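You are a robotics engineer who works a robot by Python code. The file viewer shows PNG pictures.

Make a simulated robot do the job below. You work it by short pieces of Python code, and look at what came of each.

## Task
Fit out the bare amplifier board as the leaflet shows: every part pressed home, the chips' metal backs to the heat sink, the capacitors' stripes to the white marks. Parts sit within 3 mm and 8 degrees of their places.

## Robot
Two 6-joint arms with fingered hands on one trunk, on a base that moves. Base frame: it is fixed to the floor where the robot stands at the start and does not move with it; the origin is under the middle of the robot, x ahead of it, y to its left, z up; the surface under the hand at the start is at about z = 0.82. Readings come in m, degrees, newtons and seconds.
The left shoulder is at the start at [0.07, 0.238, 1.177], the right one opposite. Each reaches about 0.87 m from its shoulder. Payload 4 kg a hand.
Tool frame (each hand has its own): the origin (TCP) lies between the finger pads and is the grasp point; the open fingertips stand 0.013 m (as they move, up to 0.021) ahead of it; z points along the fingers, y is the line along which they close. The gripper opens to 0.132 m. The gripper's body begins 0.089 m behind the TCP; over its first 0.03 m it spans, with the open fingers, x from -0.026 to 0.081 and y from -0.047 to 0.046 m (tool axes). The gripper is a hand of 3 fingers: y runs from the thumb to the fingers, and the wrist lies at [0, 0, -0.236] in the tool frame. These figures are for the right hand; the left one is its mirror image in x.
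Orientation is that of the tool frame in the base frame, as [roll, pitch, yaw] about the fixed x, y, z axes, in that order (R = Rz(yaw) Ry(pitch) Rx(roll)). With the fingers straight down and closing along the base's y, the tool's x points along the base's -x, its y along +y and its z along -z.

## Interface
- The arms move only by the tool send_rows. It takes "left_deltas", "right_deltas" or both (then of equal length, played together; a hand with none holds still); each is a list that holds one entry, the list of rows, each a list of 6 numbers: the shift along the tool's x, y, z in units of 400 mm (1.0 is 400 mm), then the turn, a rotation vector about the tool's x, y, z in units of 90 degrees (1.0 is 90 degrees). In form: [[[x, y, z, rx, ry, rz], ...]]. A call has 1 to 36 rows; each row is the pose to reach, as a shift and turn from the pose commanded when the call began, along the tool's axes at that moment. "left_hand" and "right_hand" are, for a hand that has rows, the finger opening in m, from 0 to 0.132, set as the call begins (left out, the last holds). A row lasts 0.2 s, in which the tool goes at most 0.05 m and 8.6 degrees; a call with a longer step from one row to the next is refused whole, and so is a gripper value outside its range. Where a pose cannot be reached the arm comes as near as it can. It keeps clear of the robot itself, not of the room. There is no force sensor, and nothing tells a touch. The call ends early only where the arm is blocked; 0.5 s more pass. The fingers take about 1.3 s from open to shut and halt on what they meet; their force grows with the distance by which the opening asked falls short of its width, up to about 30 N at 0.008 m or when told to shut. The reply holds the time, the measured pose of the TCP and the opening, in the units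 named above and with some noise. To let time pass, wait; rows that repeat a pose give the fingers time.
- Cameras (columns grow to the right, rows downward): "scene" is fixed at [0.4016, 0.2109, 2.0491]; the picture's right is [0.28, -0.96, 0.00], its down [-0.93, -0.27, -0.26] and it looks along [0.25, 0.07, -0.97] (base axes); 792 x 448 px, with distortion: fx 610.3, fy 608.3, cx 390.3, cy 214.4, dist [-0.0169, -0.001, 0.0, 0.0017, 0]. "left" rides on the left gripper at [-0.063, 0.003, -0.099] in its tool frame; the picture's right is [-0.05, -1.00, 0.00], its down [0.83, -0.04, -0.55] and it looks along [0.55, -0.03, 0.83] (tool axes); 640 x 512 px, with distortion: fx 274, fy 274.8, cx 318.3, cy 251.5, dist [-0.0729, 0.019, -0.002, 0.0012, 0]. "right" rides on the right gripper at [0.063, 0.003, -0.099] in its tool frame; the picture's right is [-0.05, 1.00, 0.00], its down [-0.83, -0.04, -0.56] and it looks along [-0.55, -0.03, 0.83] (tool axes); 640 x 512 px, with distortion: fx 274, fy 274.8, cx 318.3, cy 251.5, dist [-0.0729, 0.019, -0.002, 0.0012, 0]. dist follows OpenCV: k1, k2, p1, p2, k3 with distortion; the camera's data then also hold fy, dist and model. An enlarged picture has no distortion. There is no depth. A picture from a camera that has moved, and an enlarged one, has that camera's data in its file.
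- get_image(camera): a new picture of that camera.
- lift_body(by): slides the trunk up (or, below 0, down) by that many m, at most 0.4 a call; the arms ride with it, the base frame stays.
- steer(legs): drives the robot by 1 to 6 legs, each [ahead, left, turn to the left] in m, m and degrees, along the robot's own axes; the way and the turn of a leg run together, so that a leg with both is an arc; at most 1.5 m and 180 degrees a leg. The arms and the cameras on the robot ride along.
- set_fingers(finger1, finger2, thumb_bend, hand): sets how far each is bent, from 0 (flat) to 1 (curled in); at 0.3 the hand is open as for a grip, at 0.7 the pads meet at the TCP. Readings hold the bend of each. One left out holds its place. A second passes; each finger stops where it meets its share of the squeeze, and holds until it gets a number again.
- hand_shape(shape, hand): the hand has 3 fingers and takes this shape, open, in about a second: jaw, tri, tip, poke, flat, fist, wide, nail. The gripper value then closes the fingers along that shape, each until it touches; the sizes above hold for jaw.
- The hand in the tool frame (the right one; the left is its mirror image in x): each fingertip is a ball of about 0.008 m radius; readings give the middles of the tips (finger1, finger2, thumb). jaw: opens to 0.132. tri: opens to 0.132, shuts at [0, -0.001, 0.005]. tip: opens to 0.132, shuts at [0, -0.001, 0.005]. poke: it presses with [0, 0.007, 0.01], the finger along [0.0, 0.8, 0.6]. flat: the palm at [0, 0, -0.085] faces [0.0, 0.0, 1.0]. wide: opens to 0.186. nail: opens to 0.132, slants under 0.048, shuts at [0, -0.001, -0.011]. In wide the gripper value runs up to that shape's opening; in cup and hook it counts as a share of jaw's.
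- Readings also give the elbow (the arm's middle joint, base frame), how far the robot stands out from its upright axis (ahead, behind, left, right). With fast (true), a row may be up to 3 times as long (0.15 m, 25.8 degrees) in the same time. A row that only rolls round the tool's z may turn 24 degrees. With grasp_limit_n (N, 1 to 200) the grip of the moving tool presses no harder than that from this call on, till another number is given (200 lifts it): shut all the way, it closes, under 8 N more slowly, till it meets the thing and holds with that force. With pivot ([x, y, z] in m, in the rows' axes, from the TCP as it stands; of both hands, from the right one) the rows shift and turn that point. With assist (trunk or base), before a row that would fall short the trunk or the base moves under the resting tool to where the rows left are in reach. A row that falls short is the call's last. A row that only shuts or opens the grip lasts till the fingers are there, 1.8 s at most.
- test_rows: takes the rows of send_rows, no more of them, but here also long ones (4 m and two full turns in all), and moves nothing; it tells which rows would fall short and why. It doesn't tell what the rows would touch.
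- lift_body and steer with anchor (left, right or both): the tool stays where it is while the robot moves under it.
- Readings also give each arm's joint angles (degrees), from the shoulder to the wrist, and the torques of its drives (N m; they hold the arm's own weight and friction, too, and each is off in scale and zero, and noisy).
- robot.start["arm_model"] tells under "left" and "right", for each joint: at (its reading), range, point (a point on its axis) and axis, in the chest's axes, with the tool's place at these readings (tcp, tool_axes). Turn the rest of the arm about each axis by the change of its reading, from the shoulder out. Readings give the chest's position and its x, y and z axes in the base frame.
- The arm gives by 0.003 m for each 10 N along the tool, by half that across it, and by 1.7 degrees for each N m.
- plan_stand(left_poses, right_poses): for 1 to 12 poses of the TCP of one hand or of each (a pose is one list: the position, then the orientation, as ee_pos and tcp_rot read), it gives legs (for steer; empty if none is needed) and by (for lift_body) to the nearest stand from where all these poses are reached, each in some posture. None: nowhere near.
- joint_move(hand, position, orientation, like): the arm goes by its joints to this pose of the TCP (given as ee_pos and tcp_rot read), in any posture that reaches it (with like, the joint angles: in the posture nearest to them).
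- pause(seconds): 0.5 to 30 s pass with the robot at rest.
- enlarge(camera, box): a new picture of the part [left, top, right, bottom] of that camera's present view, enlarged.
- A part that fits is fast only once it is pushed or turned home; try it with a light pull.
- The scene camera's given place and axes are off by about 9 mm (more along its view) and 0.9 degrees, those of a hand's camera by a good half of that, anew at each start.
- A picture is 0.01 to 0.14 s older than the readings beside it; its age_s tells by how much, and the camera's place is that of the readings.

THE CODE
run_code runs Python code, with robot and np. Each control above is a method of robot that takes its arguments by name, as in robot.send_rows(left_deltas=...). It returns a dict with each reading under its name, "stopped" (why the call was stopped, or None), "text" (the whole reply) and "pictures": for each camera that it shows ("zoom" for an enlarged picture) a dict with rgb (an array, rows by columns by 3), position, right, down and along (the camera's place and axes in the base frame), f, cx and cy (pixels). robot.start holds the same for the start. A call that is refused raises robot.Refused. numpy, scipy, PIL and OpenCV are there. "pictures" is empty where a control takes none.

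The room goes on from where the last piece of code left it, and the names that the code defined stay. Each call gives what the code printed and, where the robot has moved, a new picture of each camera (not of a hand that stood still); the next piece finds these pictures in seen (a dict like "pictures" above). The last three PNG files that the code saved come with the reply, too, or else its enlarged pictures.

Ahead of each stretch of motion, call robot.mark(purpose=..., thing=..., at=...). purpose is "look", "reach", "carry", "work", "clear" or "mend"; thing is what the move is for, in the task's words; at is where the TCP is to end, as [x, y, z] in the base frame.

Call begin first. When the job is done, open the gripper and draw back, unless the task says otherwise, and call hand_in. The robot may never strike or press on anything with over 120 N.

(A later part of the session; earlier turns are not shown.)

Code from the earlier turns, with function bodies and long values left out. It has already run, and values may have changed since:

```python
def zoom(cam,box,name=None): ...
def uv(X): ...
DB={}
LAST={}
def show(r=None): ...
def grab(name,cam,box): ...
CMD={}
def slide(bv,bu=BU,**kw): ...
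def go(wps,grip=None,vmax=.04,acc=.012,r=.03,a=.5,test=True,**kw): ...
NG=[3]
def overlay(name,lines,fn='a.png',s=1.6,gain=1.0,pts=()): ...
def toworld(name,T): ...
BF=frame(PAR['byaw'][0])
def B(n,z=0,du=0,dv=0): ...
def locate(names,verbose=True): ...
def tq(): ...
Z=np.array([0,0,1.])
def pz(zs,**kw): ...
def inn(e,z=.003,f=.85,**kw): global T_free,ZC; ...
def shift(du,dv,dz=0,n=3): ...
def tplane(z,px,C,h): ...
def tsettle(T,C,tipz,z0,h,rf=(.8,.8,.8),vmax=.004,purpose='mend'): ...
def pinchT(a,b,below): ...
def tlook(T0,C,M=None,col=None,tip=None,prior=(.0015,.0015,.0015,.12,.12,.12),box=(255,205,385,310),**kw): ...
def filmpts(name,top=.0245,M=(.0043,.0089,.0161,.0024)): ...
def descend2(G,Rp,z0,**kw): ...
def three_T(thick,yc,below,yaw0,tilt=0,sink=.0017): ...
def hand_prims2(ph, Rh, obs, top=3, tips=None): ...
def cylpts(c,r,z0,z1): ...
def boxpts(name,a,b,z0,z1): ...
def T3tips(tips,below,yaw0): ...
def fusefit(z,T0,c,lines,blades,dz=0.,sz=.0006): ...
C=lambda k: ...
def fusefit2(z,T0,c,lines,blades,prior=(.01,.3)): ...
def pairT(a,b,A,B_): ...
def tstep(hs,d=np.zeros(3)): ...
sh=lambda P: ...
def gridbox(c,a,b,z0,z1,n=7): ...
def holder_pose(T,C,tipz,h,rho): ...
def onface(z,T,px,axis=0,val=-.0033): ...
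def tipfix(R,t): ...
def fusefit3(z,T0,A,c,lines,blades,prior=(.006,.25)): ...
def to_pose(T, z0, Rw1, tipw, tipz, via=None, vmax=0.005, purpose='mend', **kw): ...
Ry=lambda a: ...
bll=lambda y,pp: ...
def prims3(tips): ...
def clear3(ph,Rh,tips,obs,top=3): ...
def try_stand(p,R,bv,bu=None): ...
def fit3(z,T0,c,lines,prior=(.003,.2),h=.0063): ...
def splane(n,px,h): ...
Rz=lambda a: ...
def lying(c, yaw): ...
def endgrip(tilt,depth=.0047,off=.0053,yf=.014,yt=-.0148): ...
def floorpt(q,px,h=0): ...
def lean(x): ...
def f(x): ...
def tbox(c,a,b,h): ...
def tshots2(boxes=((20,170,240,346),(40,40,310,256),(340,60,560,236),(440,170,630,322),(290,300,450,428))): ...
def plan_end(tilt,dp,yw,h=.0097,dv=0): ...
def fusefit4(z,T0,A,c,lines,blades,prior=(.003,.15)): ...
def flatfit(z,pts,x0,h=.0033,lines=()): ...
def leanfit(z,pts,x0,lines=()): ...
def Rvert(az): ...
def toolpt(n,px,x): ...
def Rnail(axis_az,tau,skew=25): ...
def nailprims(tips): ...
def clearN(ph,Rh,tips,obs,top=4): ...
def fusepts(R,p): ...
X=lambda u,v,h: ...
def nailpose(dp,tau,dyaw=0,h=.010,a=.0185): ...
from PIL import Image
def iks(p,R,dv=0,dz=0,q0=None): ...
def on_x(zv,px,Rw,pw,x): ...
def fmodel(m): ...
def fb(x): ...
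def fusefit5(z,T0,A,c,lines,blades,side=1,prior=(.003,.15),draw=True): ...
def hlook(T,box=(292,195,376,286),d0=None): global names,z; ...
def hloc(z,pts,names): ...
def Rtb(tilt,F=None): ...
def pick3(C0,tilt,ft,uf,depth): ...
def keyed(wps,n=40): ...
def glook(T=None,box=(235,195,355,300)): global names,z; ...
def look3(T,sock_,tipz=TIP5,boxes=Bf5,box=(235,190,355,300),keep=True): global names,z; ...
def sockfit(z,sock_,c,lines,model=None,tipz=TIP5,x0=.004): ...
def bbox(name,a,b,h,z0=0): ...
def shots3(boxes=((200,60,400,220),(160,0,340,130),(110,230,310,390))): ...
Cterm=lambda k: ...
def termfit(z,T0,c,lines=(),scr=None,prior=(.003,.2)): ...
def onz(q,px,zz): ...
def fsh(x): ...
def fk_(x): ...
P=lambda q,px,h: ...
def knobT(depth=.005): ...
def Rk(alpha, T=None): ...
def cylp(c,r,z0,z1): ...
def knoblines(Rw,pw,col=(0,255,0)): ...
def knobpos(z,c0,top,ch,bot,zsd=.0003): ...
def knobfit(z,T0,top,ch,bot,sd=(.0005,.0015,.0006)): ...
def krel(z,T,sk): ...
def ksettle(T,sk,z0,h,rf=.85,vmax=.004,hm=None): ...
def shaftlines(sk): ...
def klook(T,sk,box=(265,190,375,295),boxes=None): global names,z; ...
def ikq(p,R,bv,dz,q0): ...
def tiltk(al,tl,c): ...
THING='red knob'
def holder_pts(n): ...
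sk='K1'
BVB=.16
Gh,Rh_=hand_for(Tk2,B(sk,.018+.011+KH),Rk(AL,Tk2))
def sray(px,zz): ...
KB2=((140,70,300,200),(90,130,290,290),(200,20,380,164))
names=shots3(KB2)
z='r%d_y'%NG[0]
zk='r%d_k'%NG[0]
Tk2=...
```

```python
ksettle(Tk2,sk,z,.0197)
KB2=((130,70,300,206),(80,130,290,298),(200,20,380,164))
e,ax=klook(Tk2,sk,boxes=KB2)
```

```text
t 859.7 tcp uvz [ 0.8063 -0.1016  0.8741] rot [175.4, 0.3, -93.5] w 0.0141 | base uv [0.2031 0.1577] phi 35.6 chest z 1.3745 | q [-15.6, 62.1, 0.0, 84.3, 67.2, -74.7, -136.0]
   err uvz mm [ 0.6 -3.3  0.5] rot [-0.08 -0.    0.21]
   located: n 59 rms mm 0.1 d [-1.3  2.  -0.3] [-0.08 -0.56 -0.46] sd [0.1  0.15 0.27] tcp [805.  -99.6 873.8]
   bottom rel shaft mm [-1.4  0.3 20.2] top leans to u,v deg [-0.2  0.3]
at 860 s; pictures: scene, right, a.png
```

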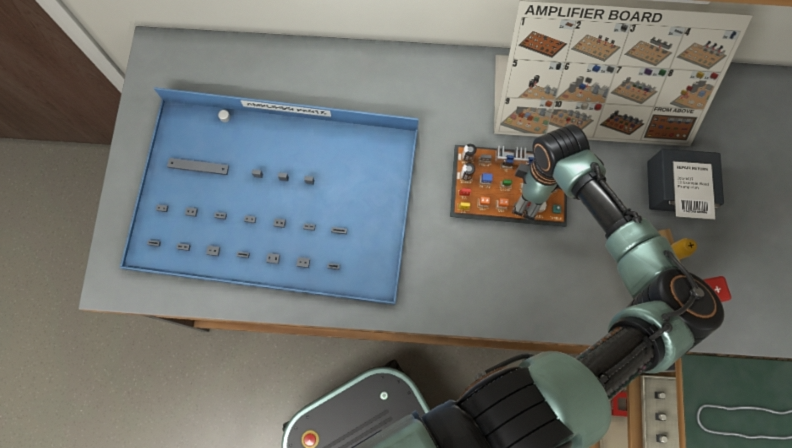

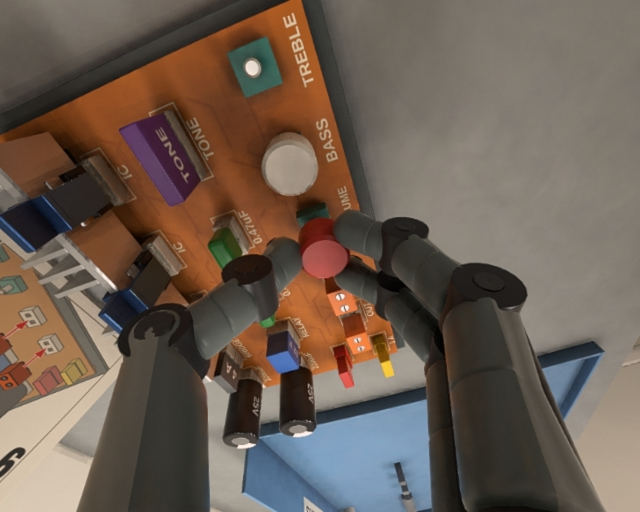

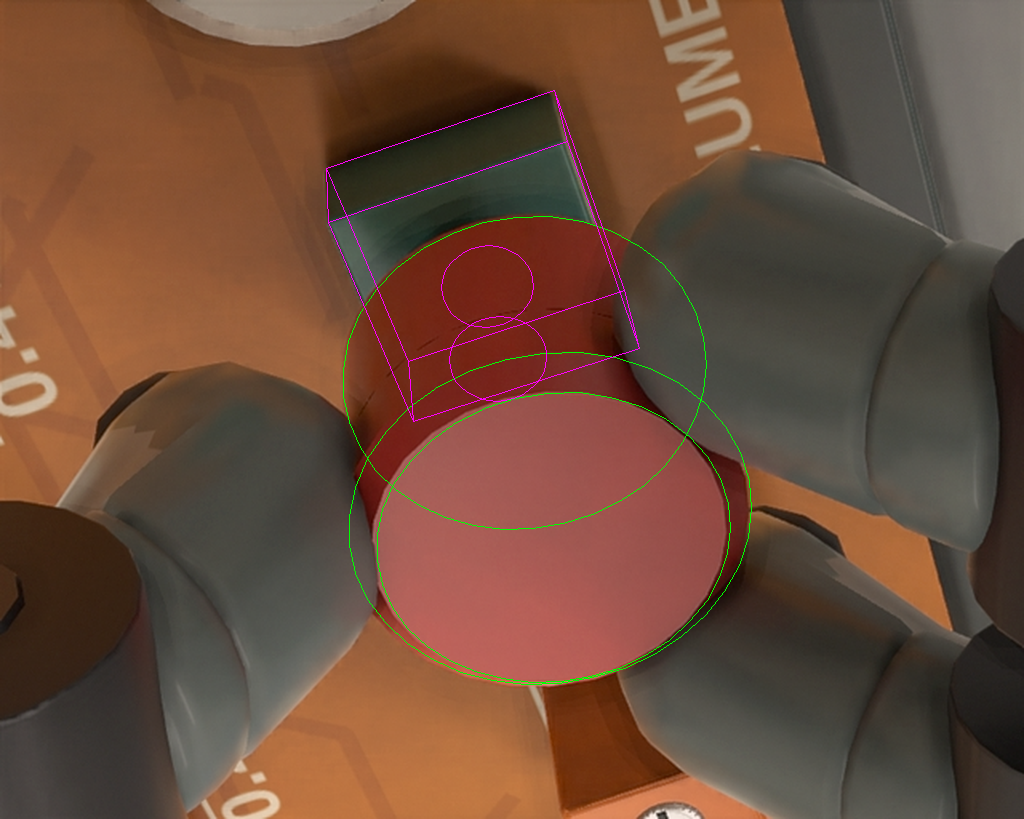

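```python
shift(1.25,-.25,-.4)
e,ax=klook(Tk2,sk,boxes=KB2)
```

```text
t 860.5 tcp uvz [ 0.8066 -0.1017  0.8748] rot [175.4, 0.3, -93.5] w 0.0141 | base uv [0.2031 0.1577] phi 35.6 chest z 1.3745 | q [-15.4, 62.1, 0.0, 84.0, 67.1, -74.8, -136.2]
   err uvz mm [-0.3 -3.2  1.6] rot [-0.08 -0.    0.21]
   located: n 55 rms mm 0.11 d [-0.8  1.6 -1. ] [-0.1  -0.55 -0.45] sd [0.1  0.15 0.29] tcp [ 805.8 -100.1  873.8]
   bottom rel shaft mm [-0.6 -0.3 20.2] top leans to u,v deg [-0.1  0.3]
at 861 s; pictures: scene, a.png
```

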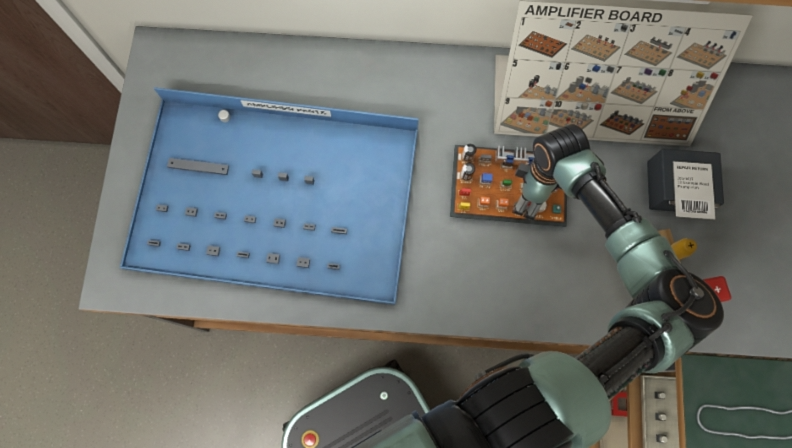

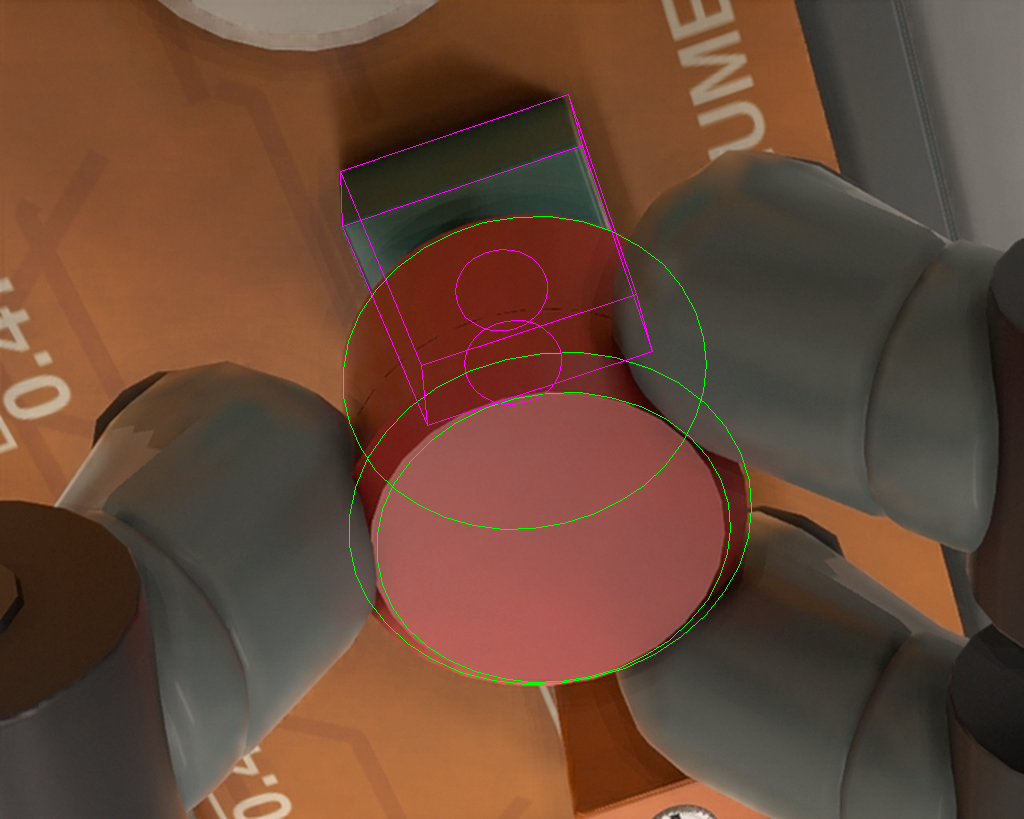

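```python
inn(e,.0115)
e2,ax=klook(Tk2,sk,boxes=KB2)
```

```text
t 862.4 tcp uvz [ 0.8079 -0.0998  0.8664] rot [175.4, 0.3, -93.5] w 0.0141 | base uv [0.2031 0.1577] phi 35.6 chest z 1.3745 | q [-13.8, 59.7, 0.0, 82.4, 64.9, -75.5, -137.5]
   err uvz mm [ 0.4 -1.6  1.9] rot [-0.08 -0.    0.21]
   hand pushes with uvz N [0.6 0.2 0.2]
   located: n 49 rms mm 0.07 d [-1.2  0.4 -2. ] [-0.04 -0.83 -0.36] sd [0.07 0.14 0.46] tcp [806.7 -99.4 864.4]
   bottom rel shaft mm [ 0.4  0.4 10.8] top leans to u,v deg [-0.4  0.3]
at 862 s; pictures: scene, right, a.png
```

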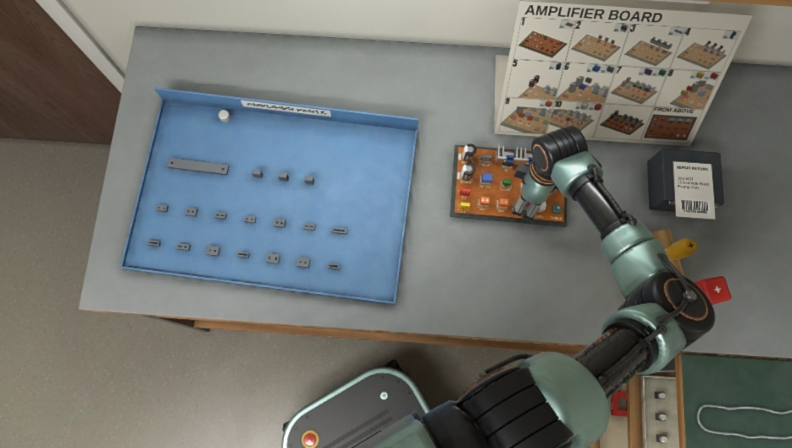

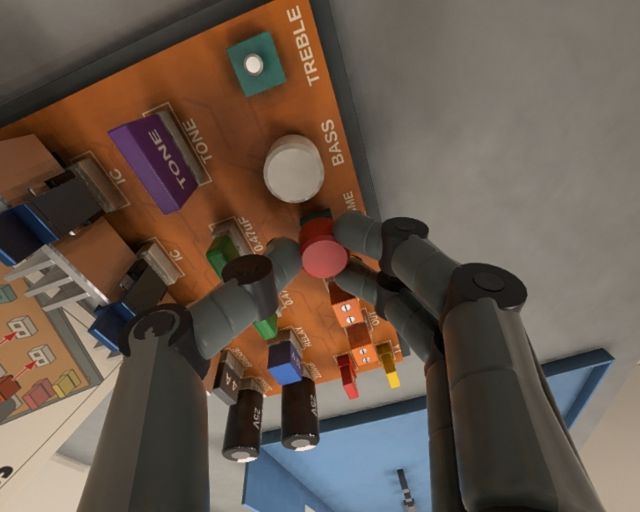

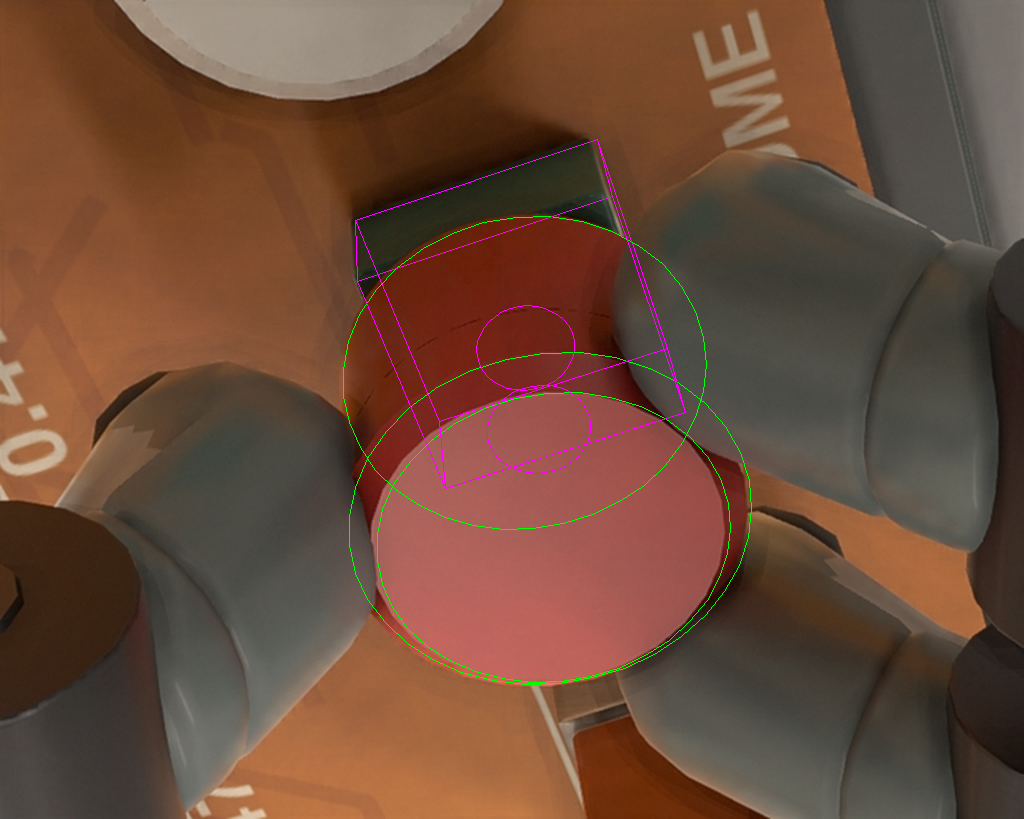

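```python
robot.mark(purpose='work',thing=THING,at=list(CMD['p']-Z*.0035))
pz([10,8.5,7,5.5,4,2.6,1.3,0,-1,-2])
e2,ax=klook(Tk2,sk,boxes=KB2)
```

```text
t 864.6 tcp uvz [ 0.8058 -0.1004  0.8584] rot [175.6, 0.3, -93.4] w 0.0154 | base uv [0.2031 0.1577] phi 35.6 chest z 1.3747 | q [-12.2, 57.7, 0.0, 80.5, 63.1, -76.0, -139.1]
   err uvz mm [-1.6 -2.2  7.4] rot [-0.13 -0.2   0.31]
   hand pushes with uvz N [  3.2   0.9 -11.4]
   located: n 41 rms mm 0.07 d [ 1.4  0.9 -0.9] [ 0.   -0.77 -0.35] sd [0.08 0.14 0.47] tcp [807.2 -99.5 857.5]
   bottom rel shaft mm [0.9 0.3 3.9] top leans to u,v deg [-0.6  0.3]
at 865 s; pictures: scene, right, a.png
```

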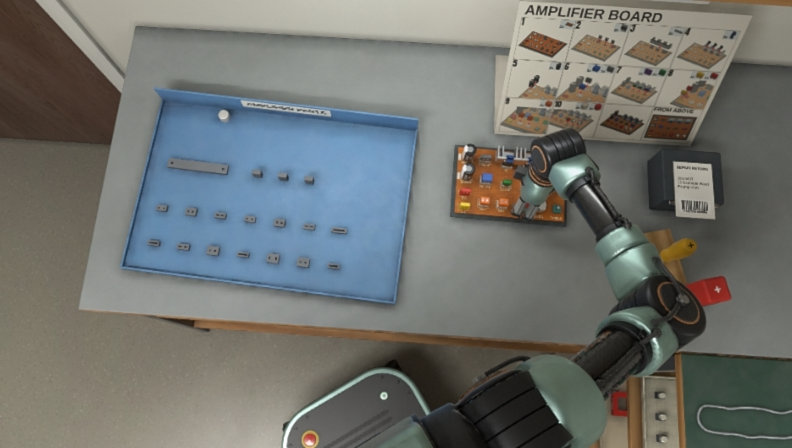

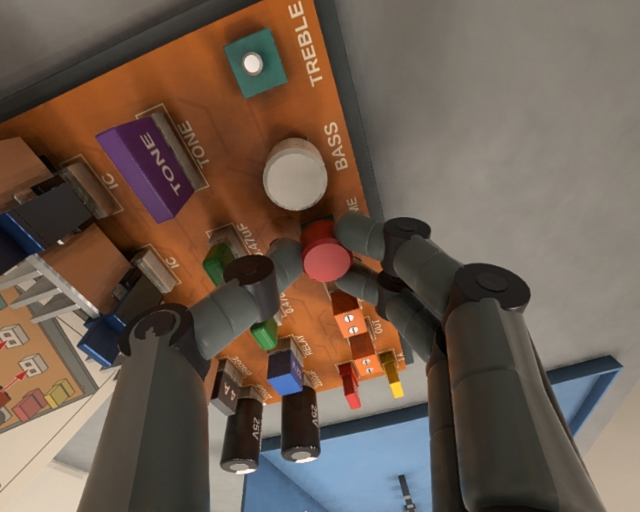

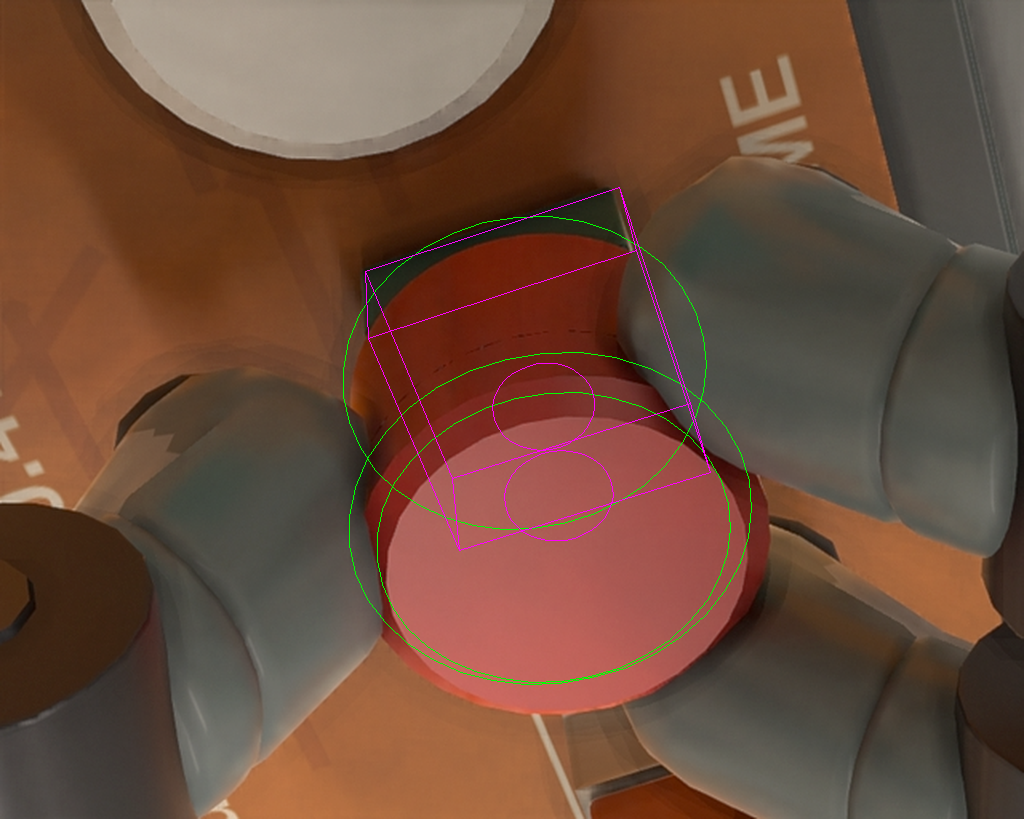

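```python
overlay(z,knoblines(BF,B('K1',.025)),'b.png',gain=1.3)
robot.mark(purpose='work',thing=THING,at=list(CMD['p']+Z*.013))
pz([1.5,4.5,7.5,9.8,11.3])
e2,ax=klook(Tk2,sk,boxes=KB2); overlay(z,knoblines(BF,B('K1',.025)),'a.png',gain=1.3)
```

```text
t 866.1 tcp uvz [ 0.8086 -0.1015  0.8655] rot [175.6, 0.3, -93.5] w 0.0143 | base uv [0.2031 0.1577] phi 35.6 chest z 1.3736 | q [-13.5, 59.5, 0.0, 82.2, 64.7, -75.7, -137.7]
   err uvz mm [ 1.1 -3.3  1.2] rot [-0.13 -0.2   0.21]
   hand pushes with uvz N [1.2 0.3 2.2]
   located: n 44 rms mm 0.07 d [-1.4  2.2 -1.1] [-0.   -0.75 -0.34] sd [0.08 0.16 0.47] tcp [807.2 -99.3 864.4]
   bottom rel shaft mm [ 0.9  0.6 10.8] top leans to u,v deg [-0.5  0.3]
at 866 s; pictures: scene, right, b.png, a.png
```

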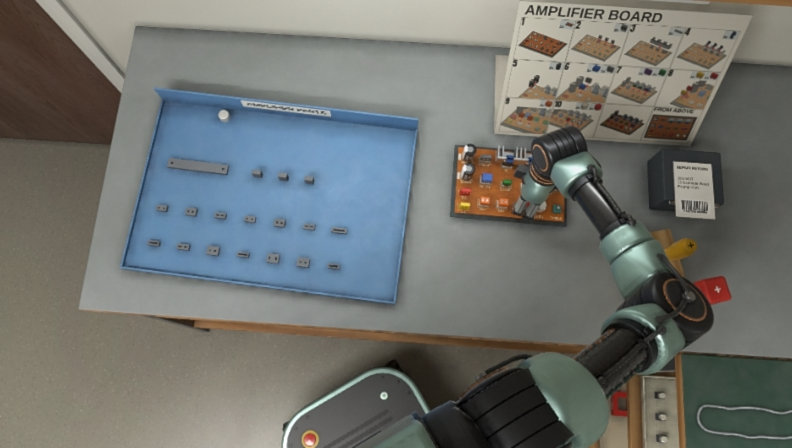

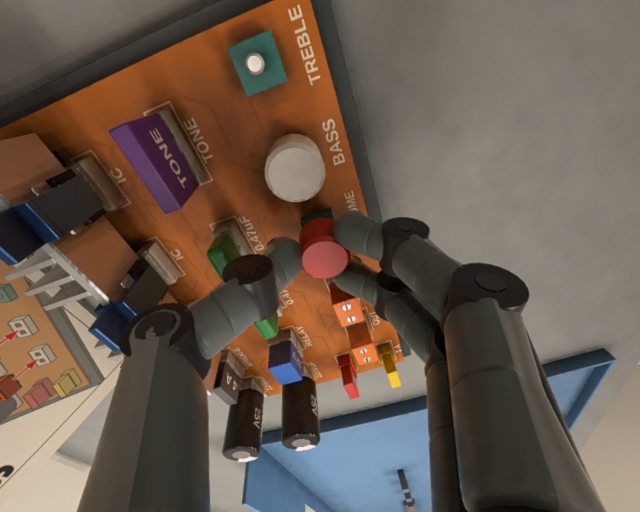

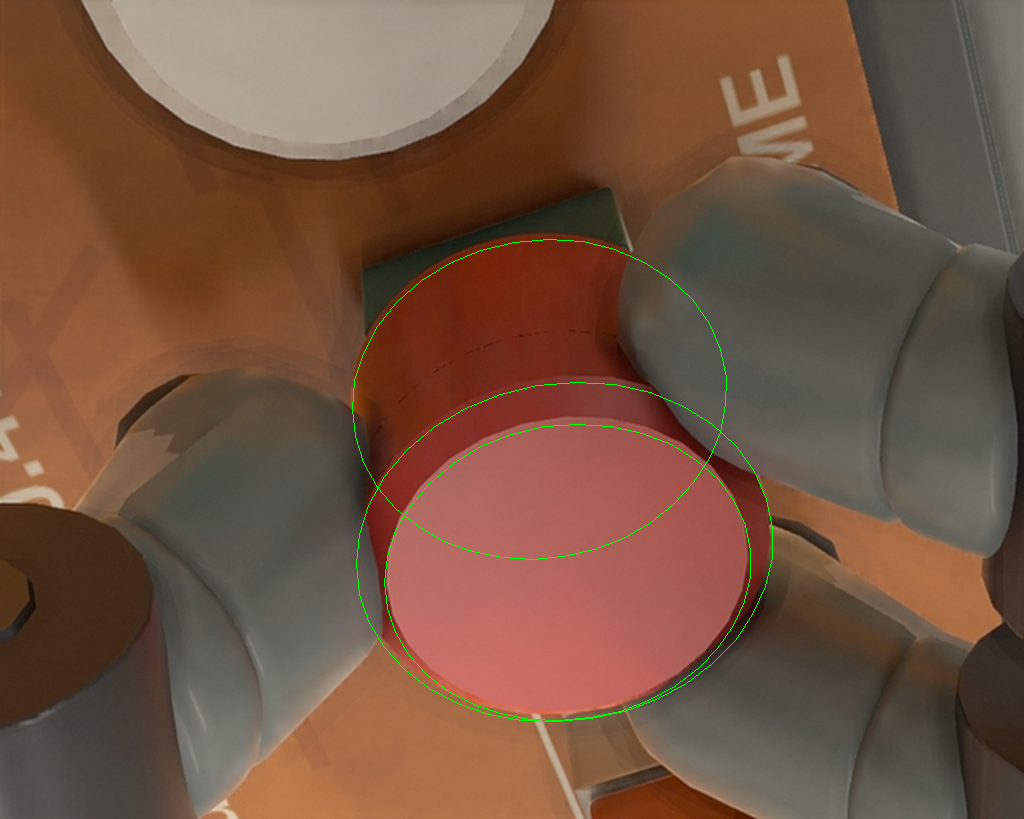

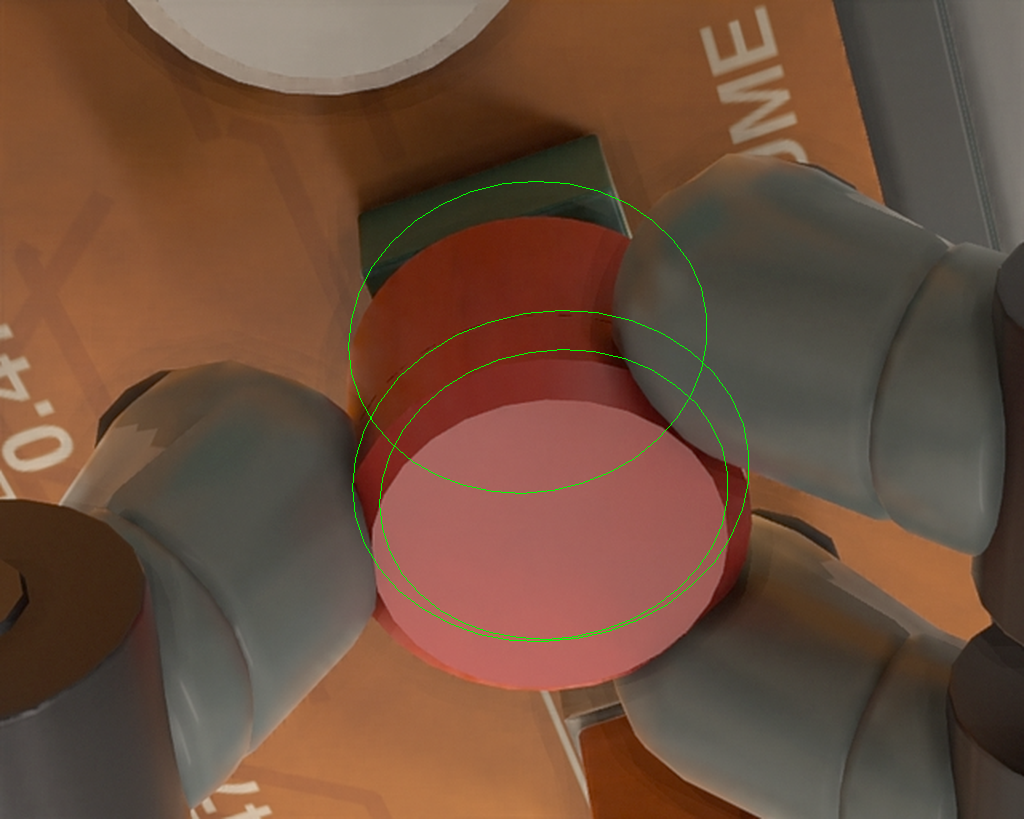

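```python
robot.mark(purpose='work',thing=THING,at=list(CMD['p']+Z*.011))
pz([13,15.5,18,20,21.5,22])
e2,ax=klook(Tk2,sk,boxes=KB2)
zz='r%d_z'%NG[0]; grab(zz,'right',[275,205,371,291]); overlay(zz,knoblines(*toworld(zz,Tk2)),'b.png',gain=1.5)
Image.fromarray(np.clip(DB[zz]['rgb']*1.6,0,255).astype('uint8')).resize((1024,819),Image.BICUBIC).save('c.png')
print(LAST['right_fingertips'])
```

```text
t 867.7 tcp uvz [ 0.8088 -0.1004  0.876 ] rot [175.5, 0.3, -93.5] w 0.0141 | base uv [0.2031 0.1577] phi 35.6 chest z 1.3739 | q [-14.5, 61.7, 0.0, 83.5, 66.7, -75.5, -136.6]
   err uvz mm [ 1.3 -2.2  1. ] rot [-0.11 -0.1   0.21]
   hand pushes with uvz N [0.1 0.1 0.3]
   located: n 61 rms mm 0.1 d [-0.   1.1 -1. ] [-0.09 -0.5  -0.44] sd [0.1  0.14 0.26] tcp [808.8 -99.4 875. ]
   bottom rel shaft mm [ 2.4  0.5 21.4] top leans to u,v deg [-0.2  0.3]
[[0.0112, 0.0144, 0.0053], [-0.0114, 0.013, 0.0051], [0.0, -0.015, 0.0029]]
at 868 s; pictures: scene, right, a.png, b.png, c.png
```

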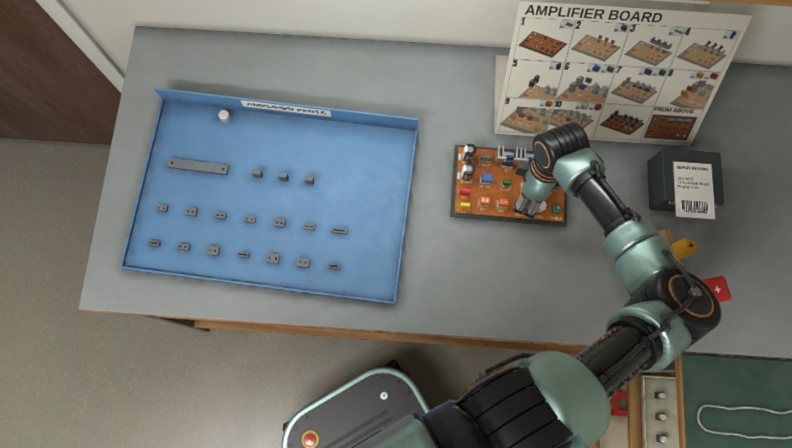

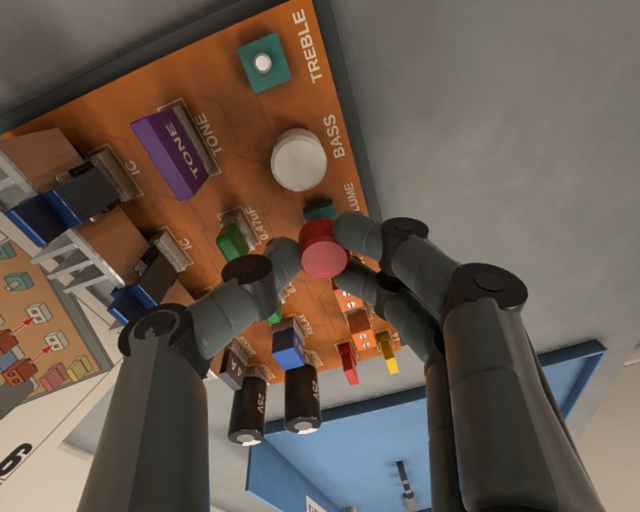

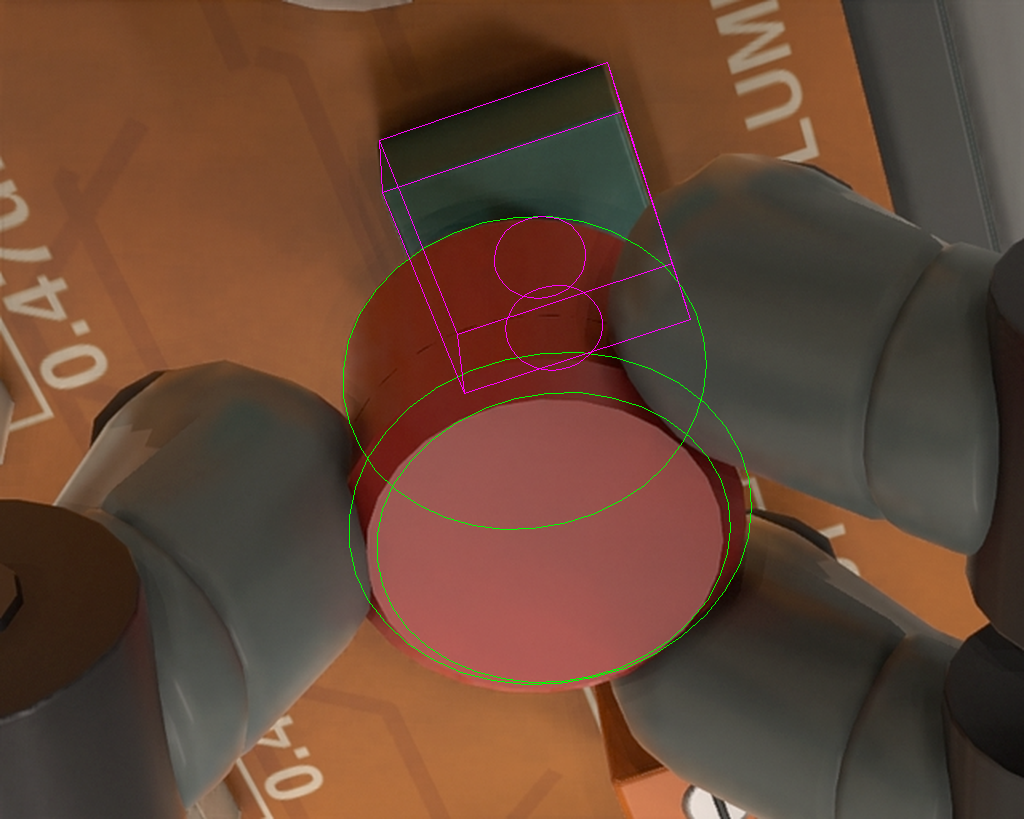

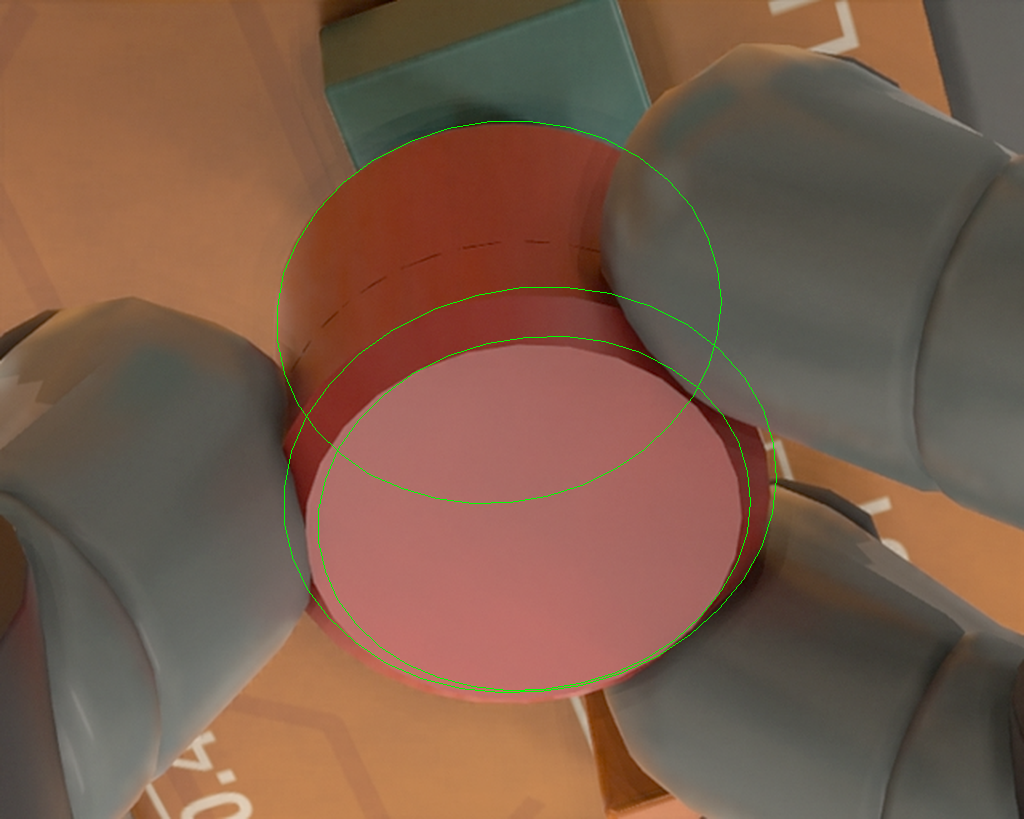

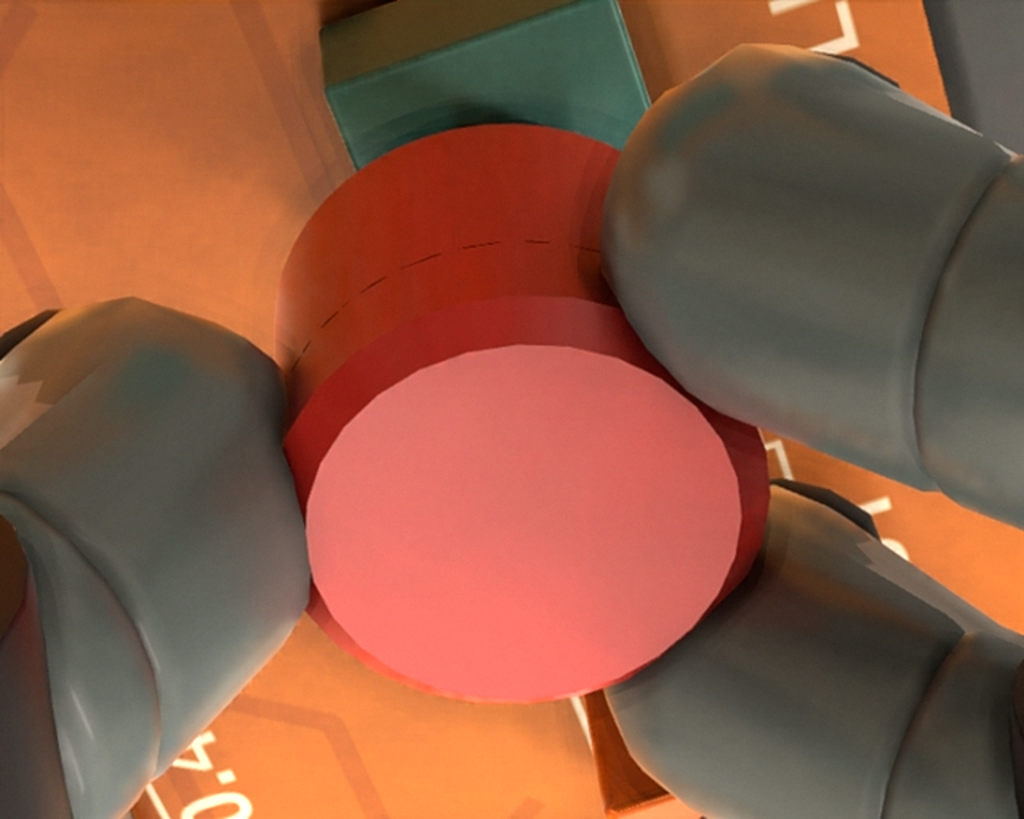

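```python
zoom('scene',[545,85,665,150],'a.png'); zoom('scene',[630,100,710,150],'b.png')
```

```text
at 868 s; pictures: a.png, b.png
```

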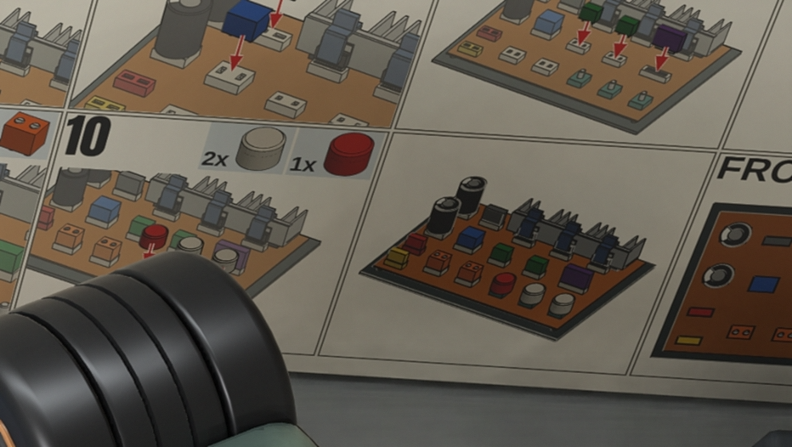

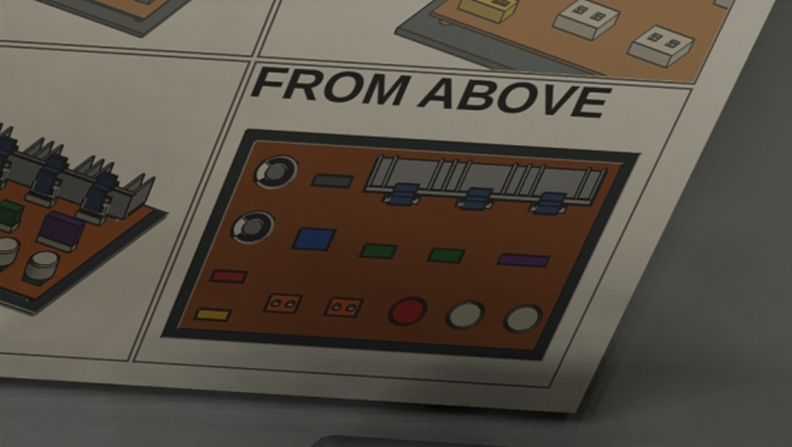

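```python
Tk2=knobfit(zz,Tk2,[(306,525),(320,460),(375,395),(450,356),(530,345),(620,360),(705,420),(740,510),(728,575),(680,640),(560,698),(460,695),(385,662),(330,610)],[(330,390),(400,332),(470,303),(545,296),(610,305),(767,470),(757,550)],[(276,330),(288,260),(330,195),(400,147),(500,124),(570,130),(615,148)])
e,ax=krel(zz,Tk2,sk)
```

```text
[-0.1  1.6  1.8  1.7  0.6  0.2 -0.9 -0.8 -0.1  0.5  1.8  0.9 -0.7 -0.3 -4.3 -2.2 -0.   0.3  0.7 -0.7 -0.3 -0.2 -0.   0.5  0.4  0.4  1.   0.1 -0.
 -0.3 -1.1 -0.5  0.2] [-0.  -0.5 -0.6] [-1.7  0.6] sd [0.11 0.03 0.17] [0.2 0.2]
[array([12.7, 11.1, -5.6]), array([ 11.3, -11.5,  -5. ]), array([-16.7,  -0.1,  -4.3])]
   bottom rel shaft mm [ 2.4  0.3 22. ] top leans to u,v deg [1.6 0.4]
at 868 s; pictures: a.png
```

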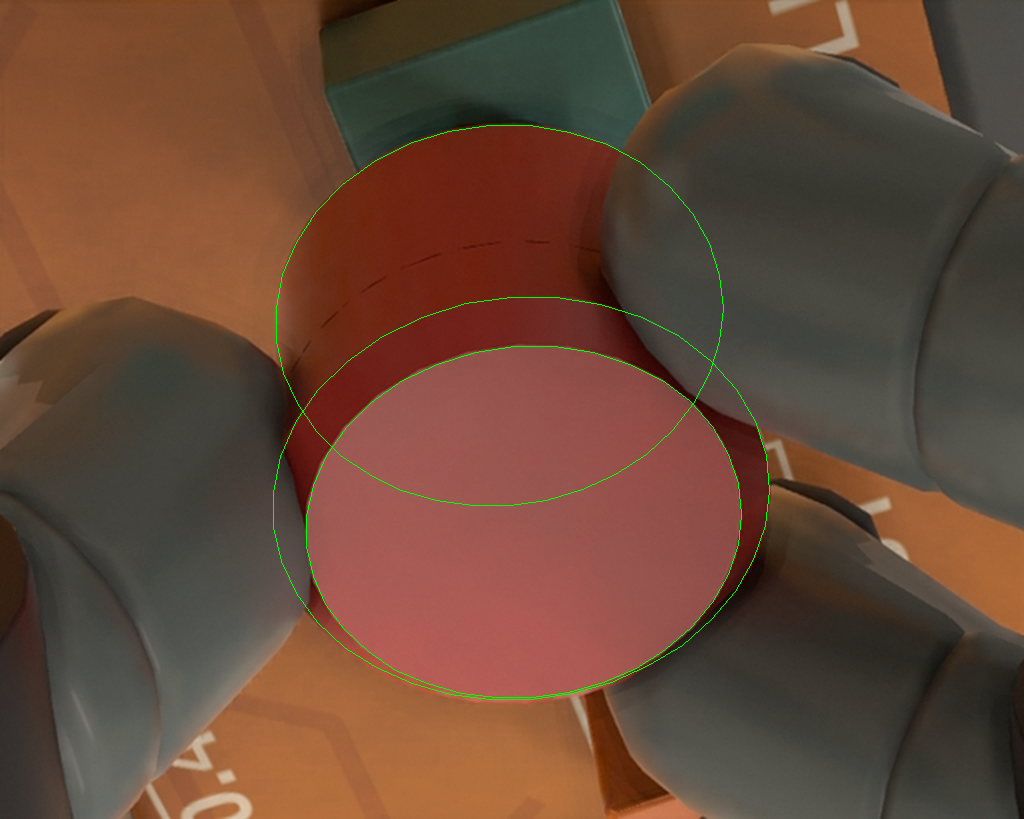

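```python
ksettle(Tk2,sk,zz,.0203,rf=.7,vmax=.002)
e,ax=klook(Tk2,sk,boxes=KB2)
```

```text
t 868.8 tcp uvz [ 0.8043 -0.1004  0.8746] rot [176.5, 1.0, -93.4] w 0.0144 | base uv [0.2031 0.1577] phi 35.6 chest z 1.3739 | q [-17.9, 63.7, 0.0, 85.5, 68.4, -71.8, -135.0]
   err uvz mm [-0.5 -1.8  1.2] rot [ 0.01 -0.12  0.29]
   located: n 63 rms mm 0.1 d [-0.   0.5 -0.9] [-0.08 -0.49 -0.56] sd [0.09 0.16 0.29] tcp [ 804.3 -100.   873.7]
   bottom rel shaft mm [-1.8 -0.2 20.7] top leans to u,v deg [0.5 0. ]
at 869 s; pictures: scene, right, a.png
```

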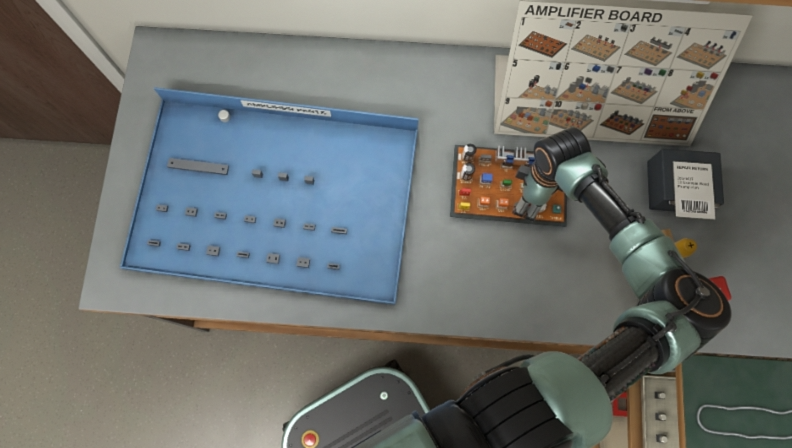

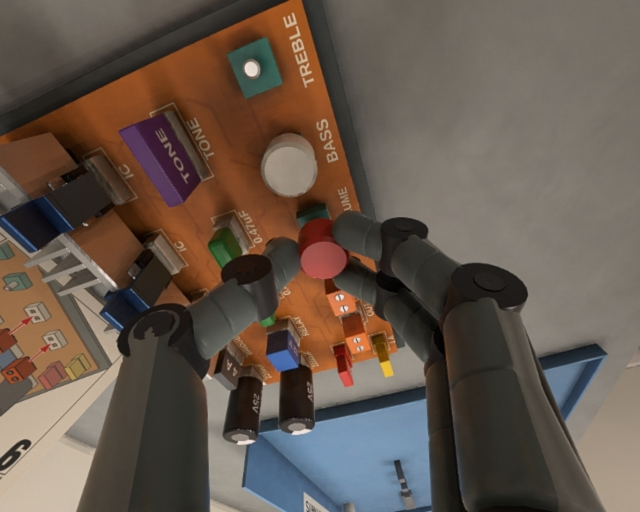

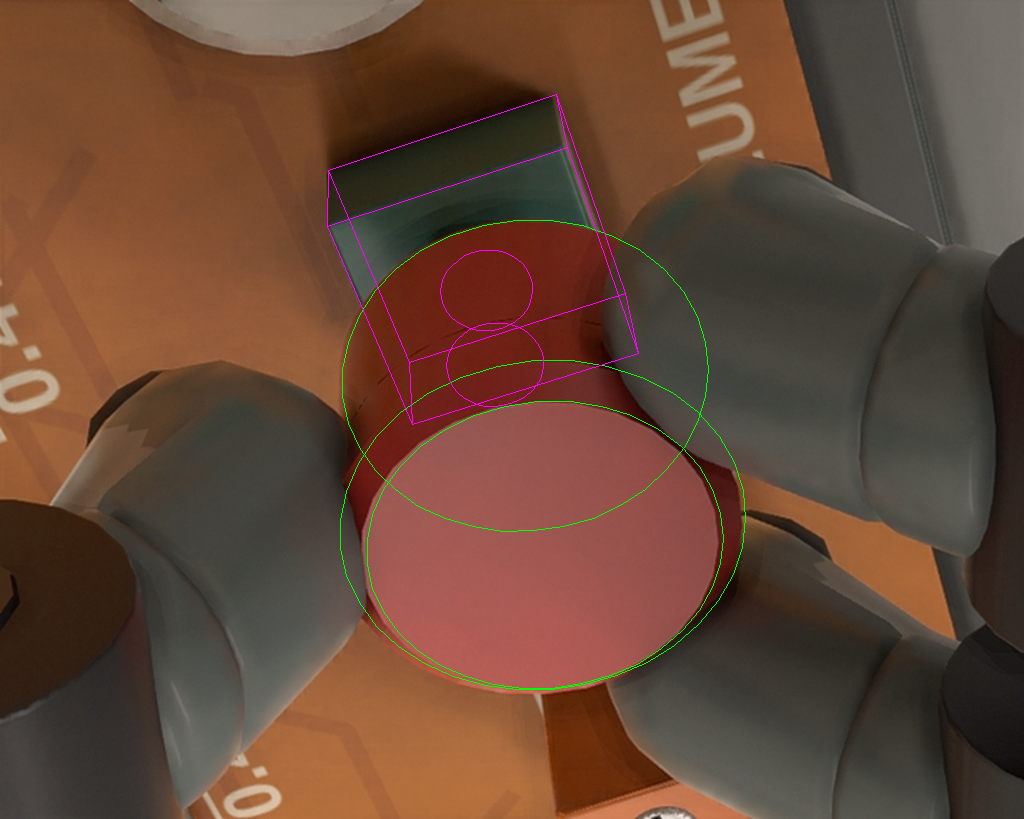

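```python
show(); print(uv(CMD['p']))
e,ax=klook(Tk2,sk,boxes=KB2)
```

```text
t 868.8 tcp uvz [ 0.8043 -0.1004  0.8746] rot [176.5, 1.0, -93.4] w 0.0144 | base uv [0.2031 0.1577] phi 35.6 chest z 1.3739 | q [-17.9, 63.7, 0.0, 85.5, 68.4, -71.8, -135.0]
[ 0.8048 -0.0986  0.8734]
   located: n 56 rms mm 0.1 d [-0.   0.5 -0.9] [-0.07 -0.5  -0.55] sd [0.09 0.16 0.31] tcp [ 804.3 -100.   873.7]
   bottom rel shaft mm [-1.8 -0.2 20.7] top leans to u,v deg [0.5 0. ]
at 869 s; pictures: a.png
```

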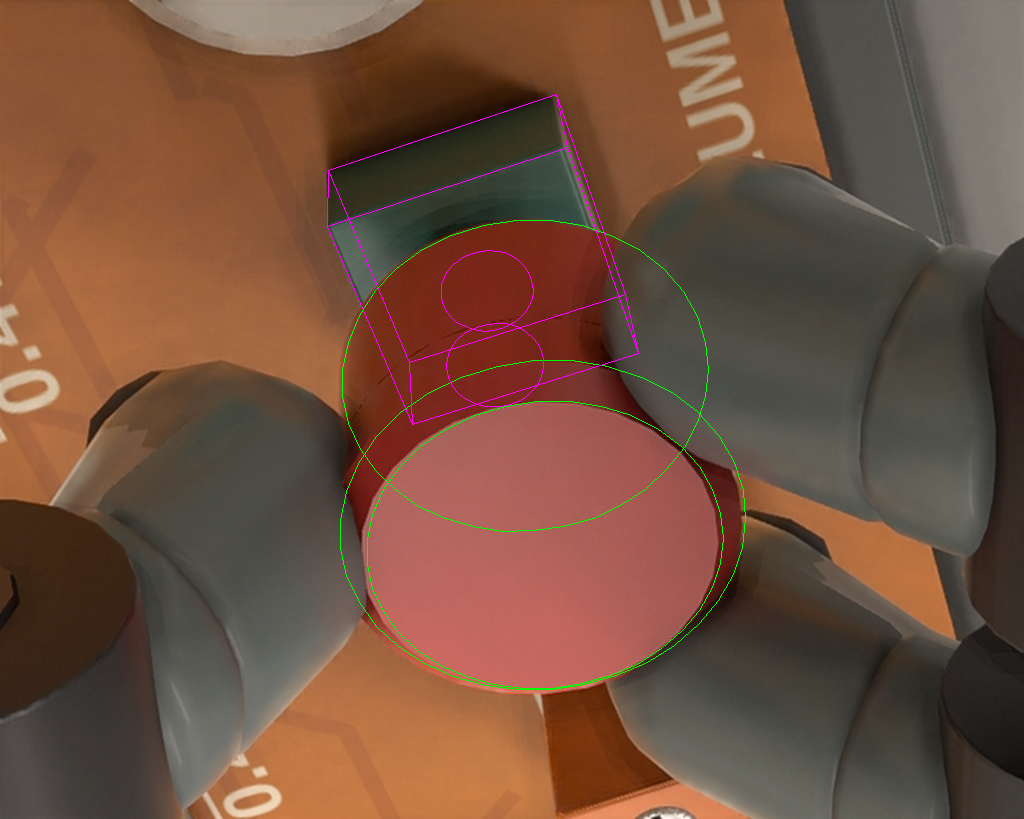

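```python
robot.mark(purpose='work',thing=THING,at=list(CMD['p']-Z*.012))
shift(1.4,.1,-1.0)
e,ax=klook(Tk2,sk,boxes=KB2)
```

```text
t 869.5 tcp uvz [ 0.8061 -0.1019  0.8731] rot [176.5, 1.0, -93.4] w 0.0143 | base uv [0.2031 0.1577] phi 35.6 chest z 1.3739 | q [-17.3, 63.1, 0.0, 85.1, 67.9, -72.3, -135.4]
   err uvz mm [-0.1 -3.4  0.7] rot [ 0.01 -0.12  0.29]
   located: n 56 rms mm 0.1 d [-0.6  1.9 -0.3] [-0.06 -0.47 -0.54] sd [0.09 0.16 0.29] tcp [ 805.4 -100.   872.8]
   bottom rel shaft mm [-0.6 -0.2 19.8] top leans to u,v deg [ 0.5 -0. ]
at 870 s; pictures: scene, a.png
```

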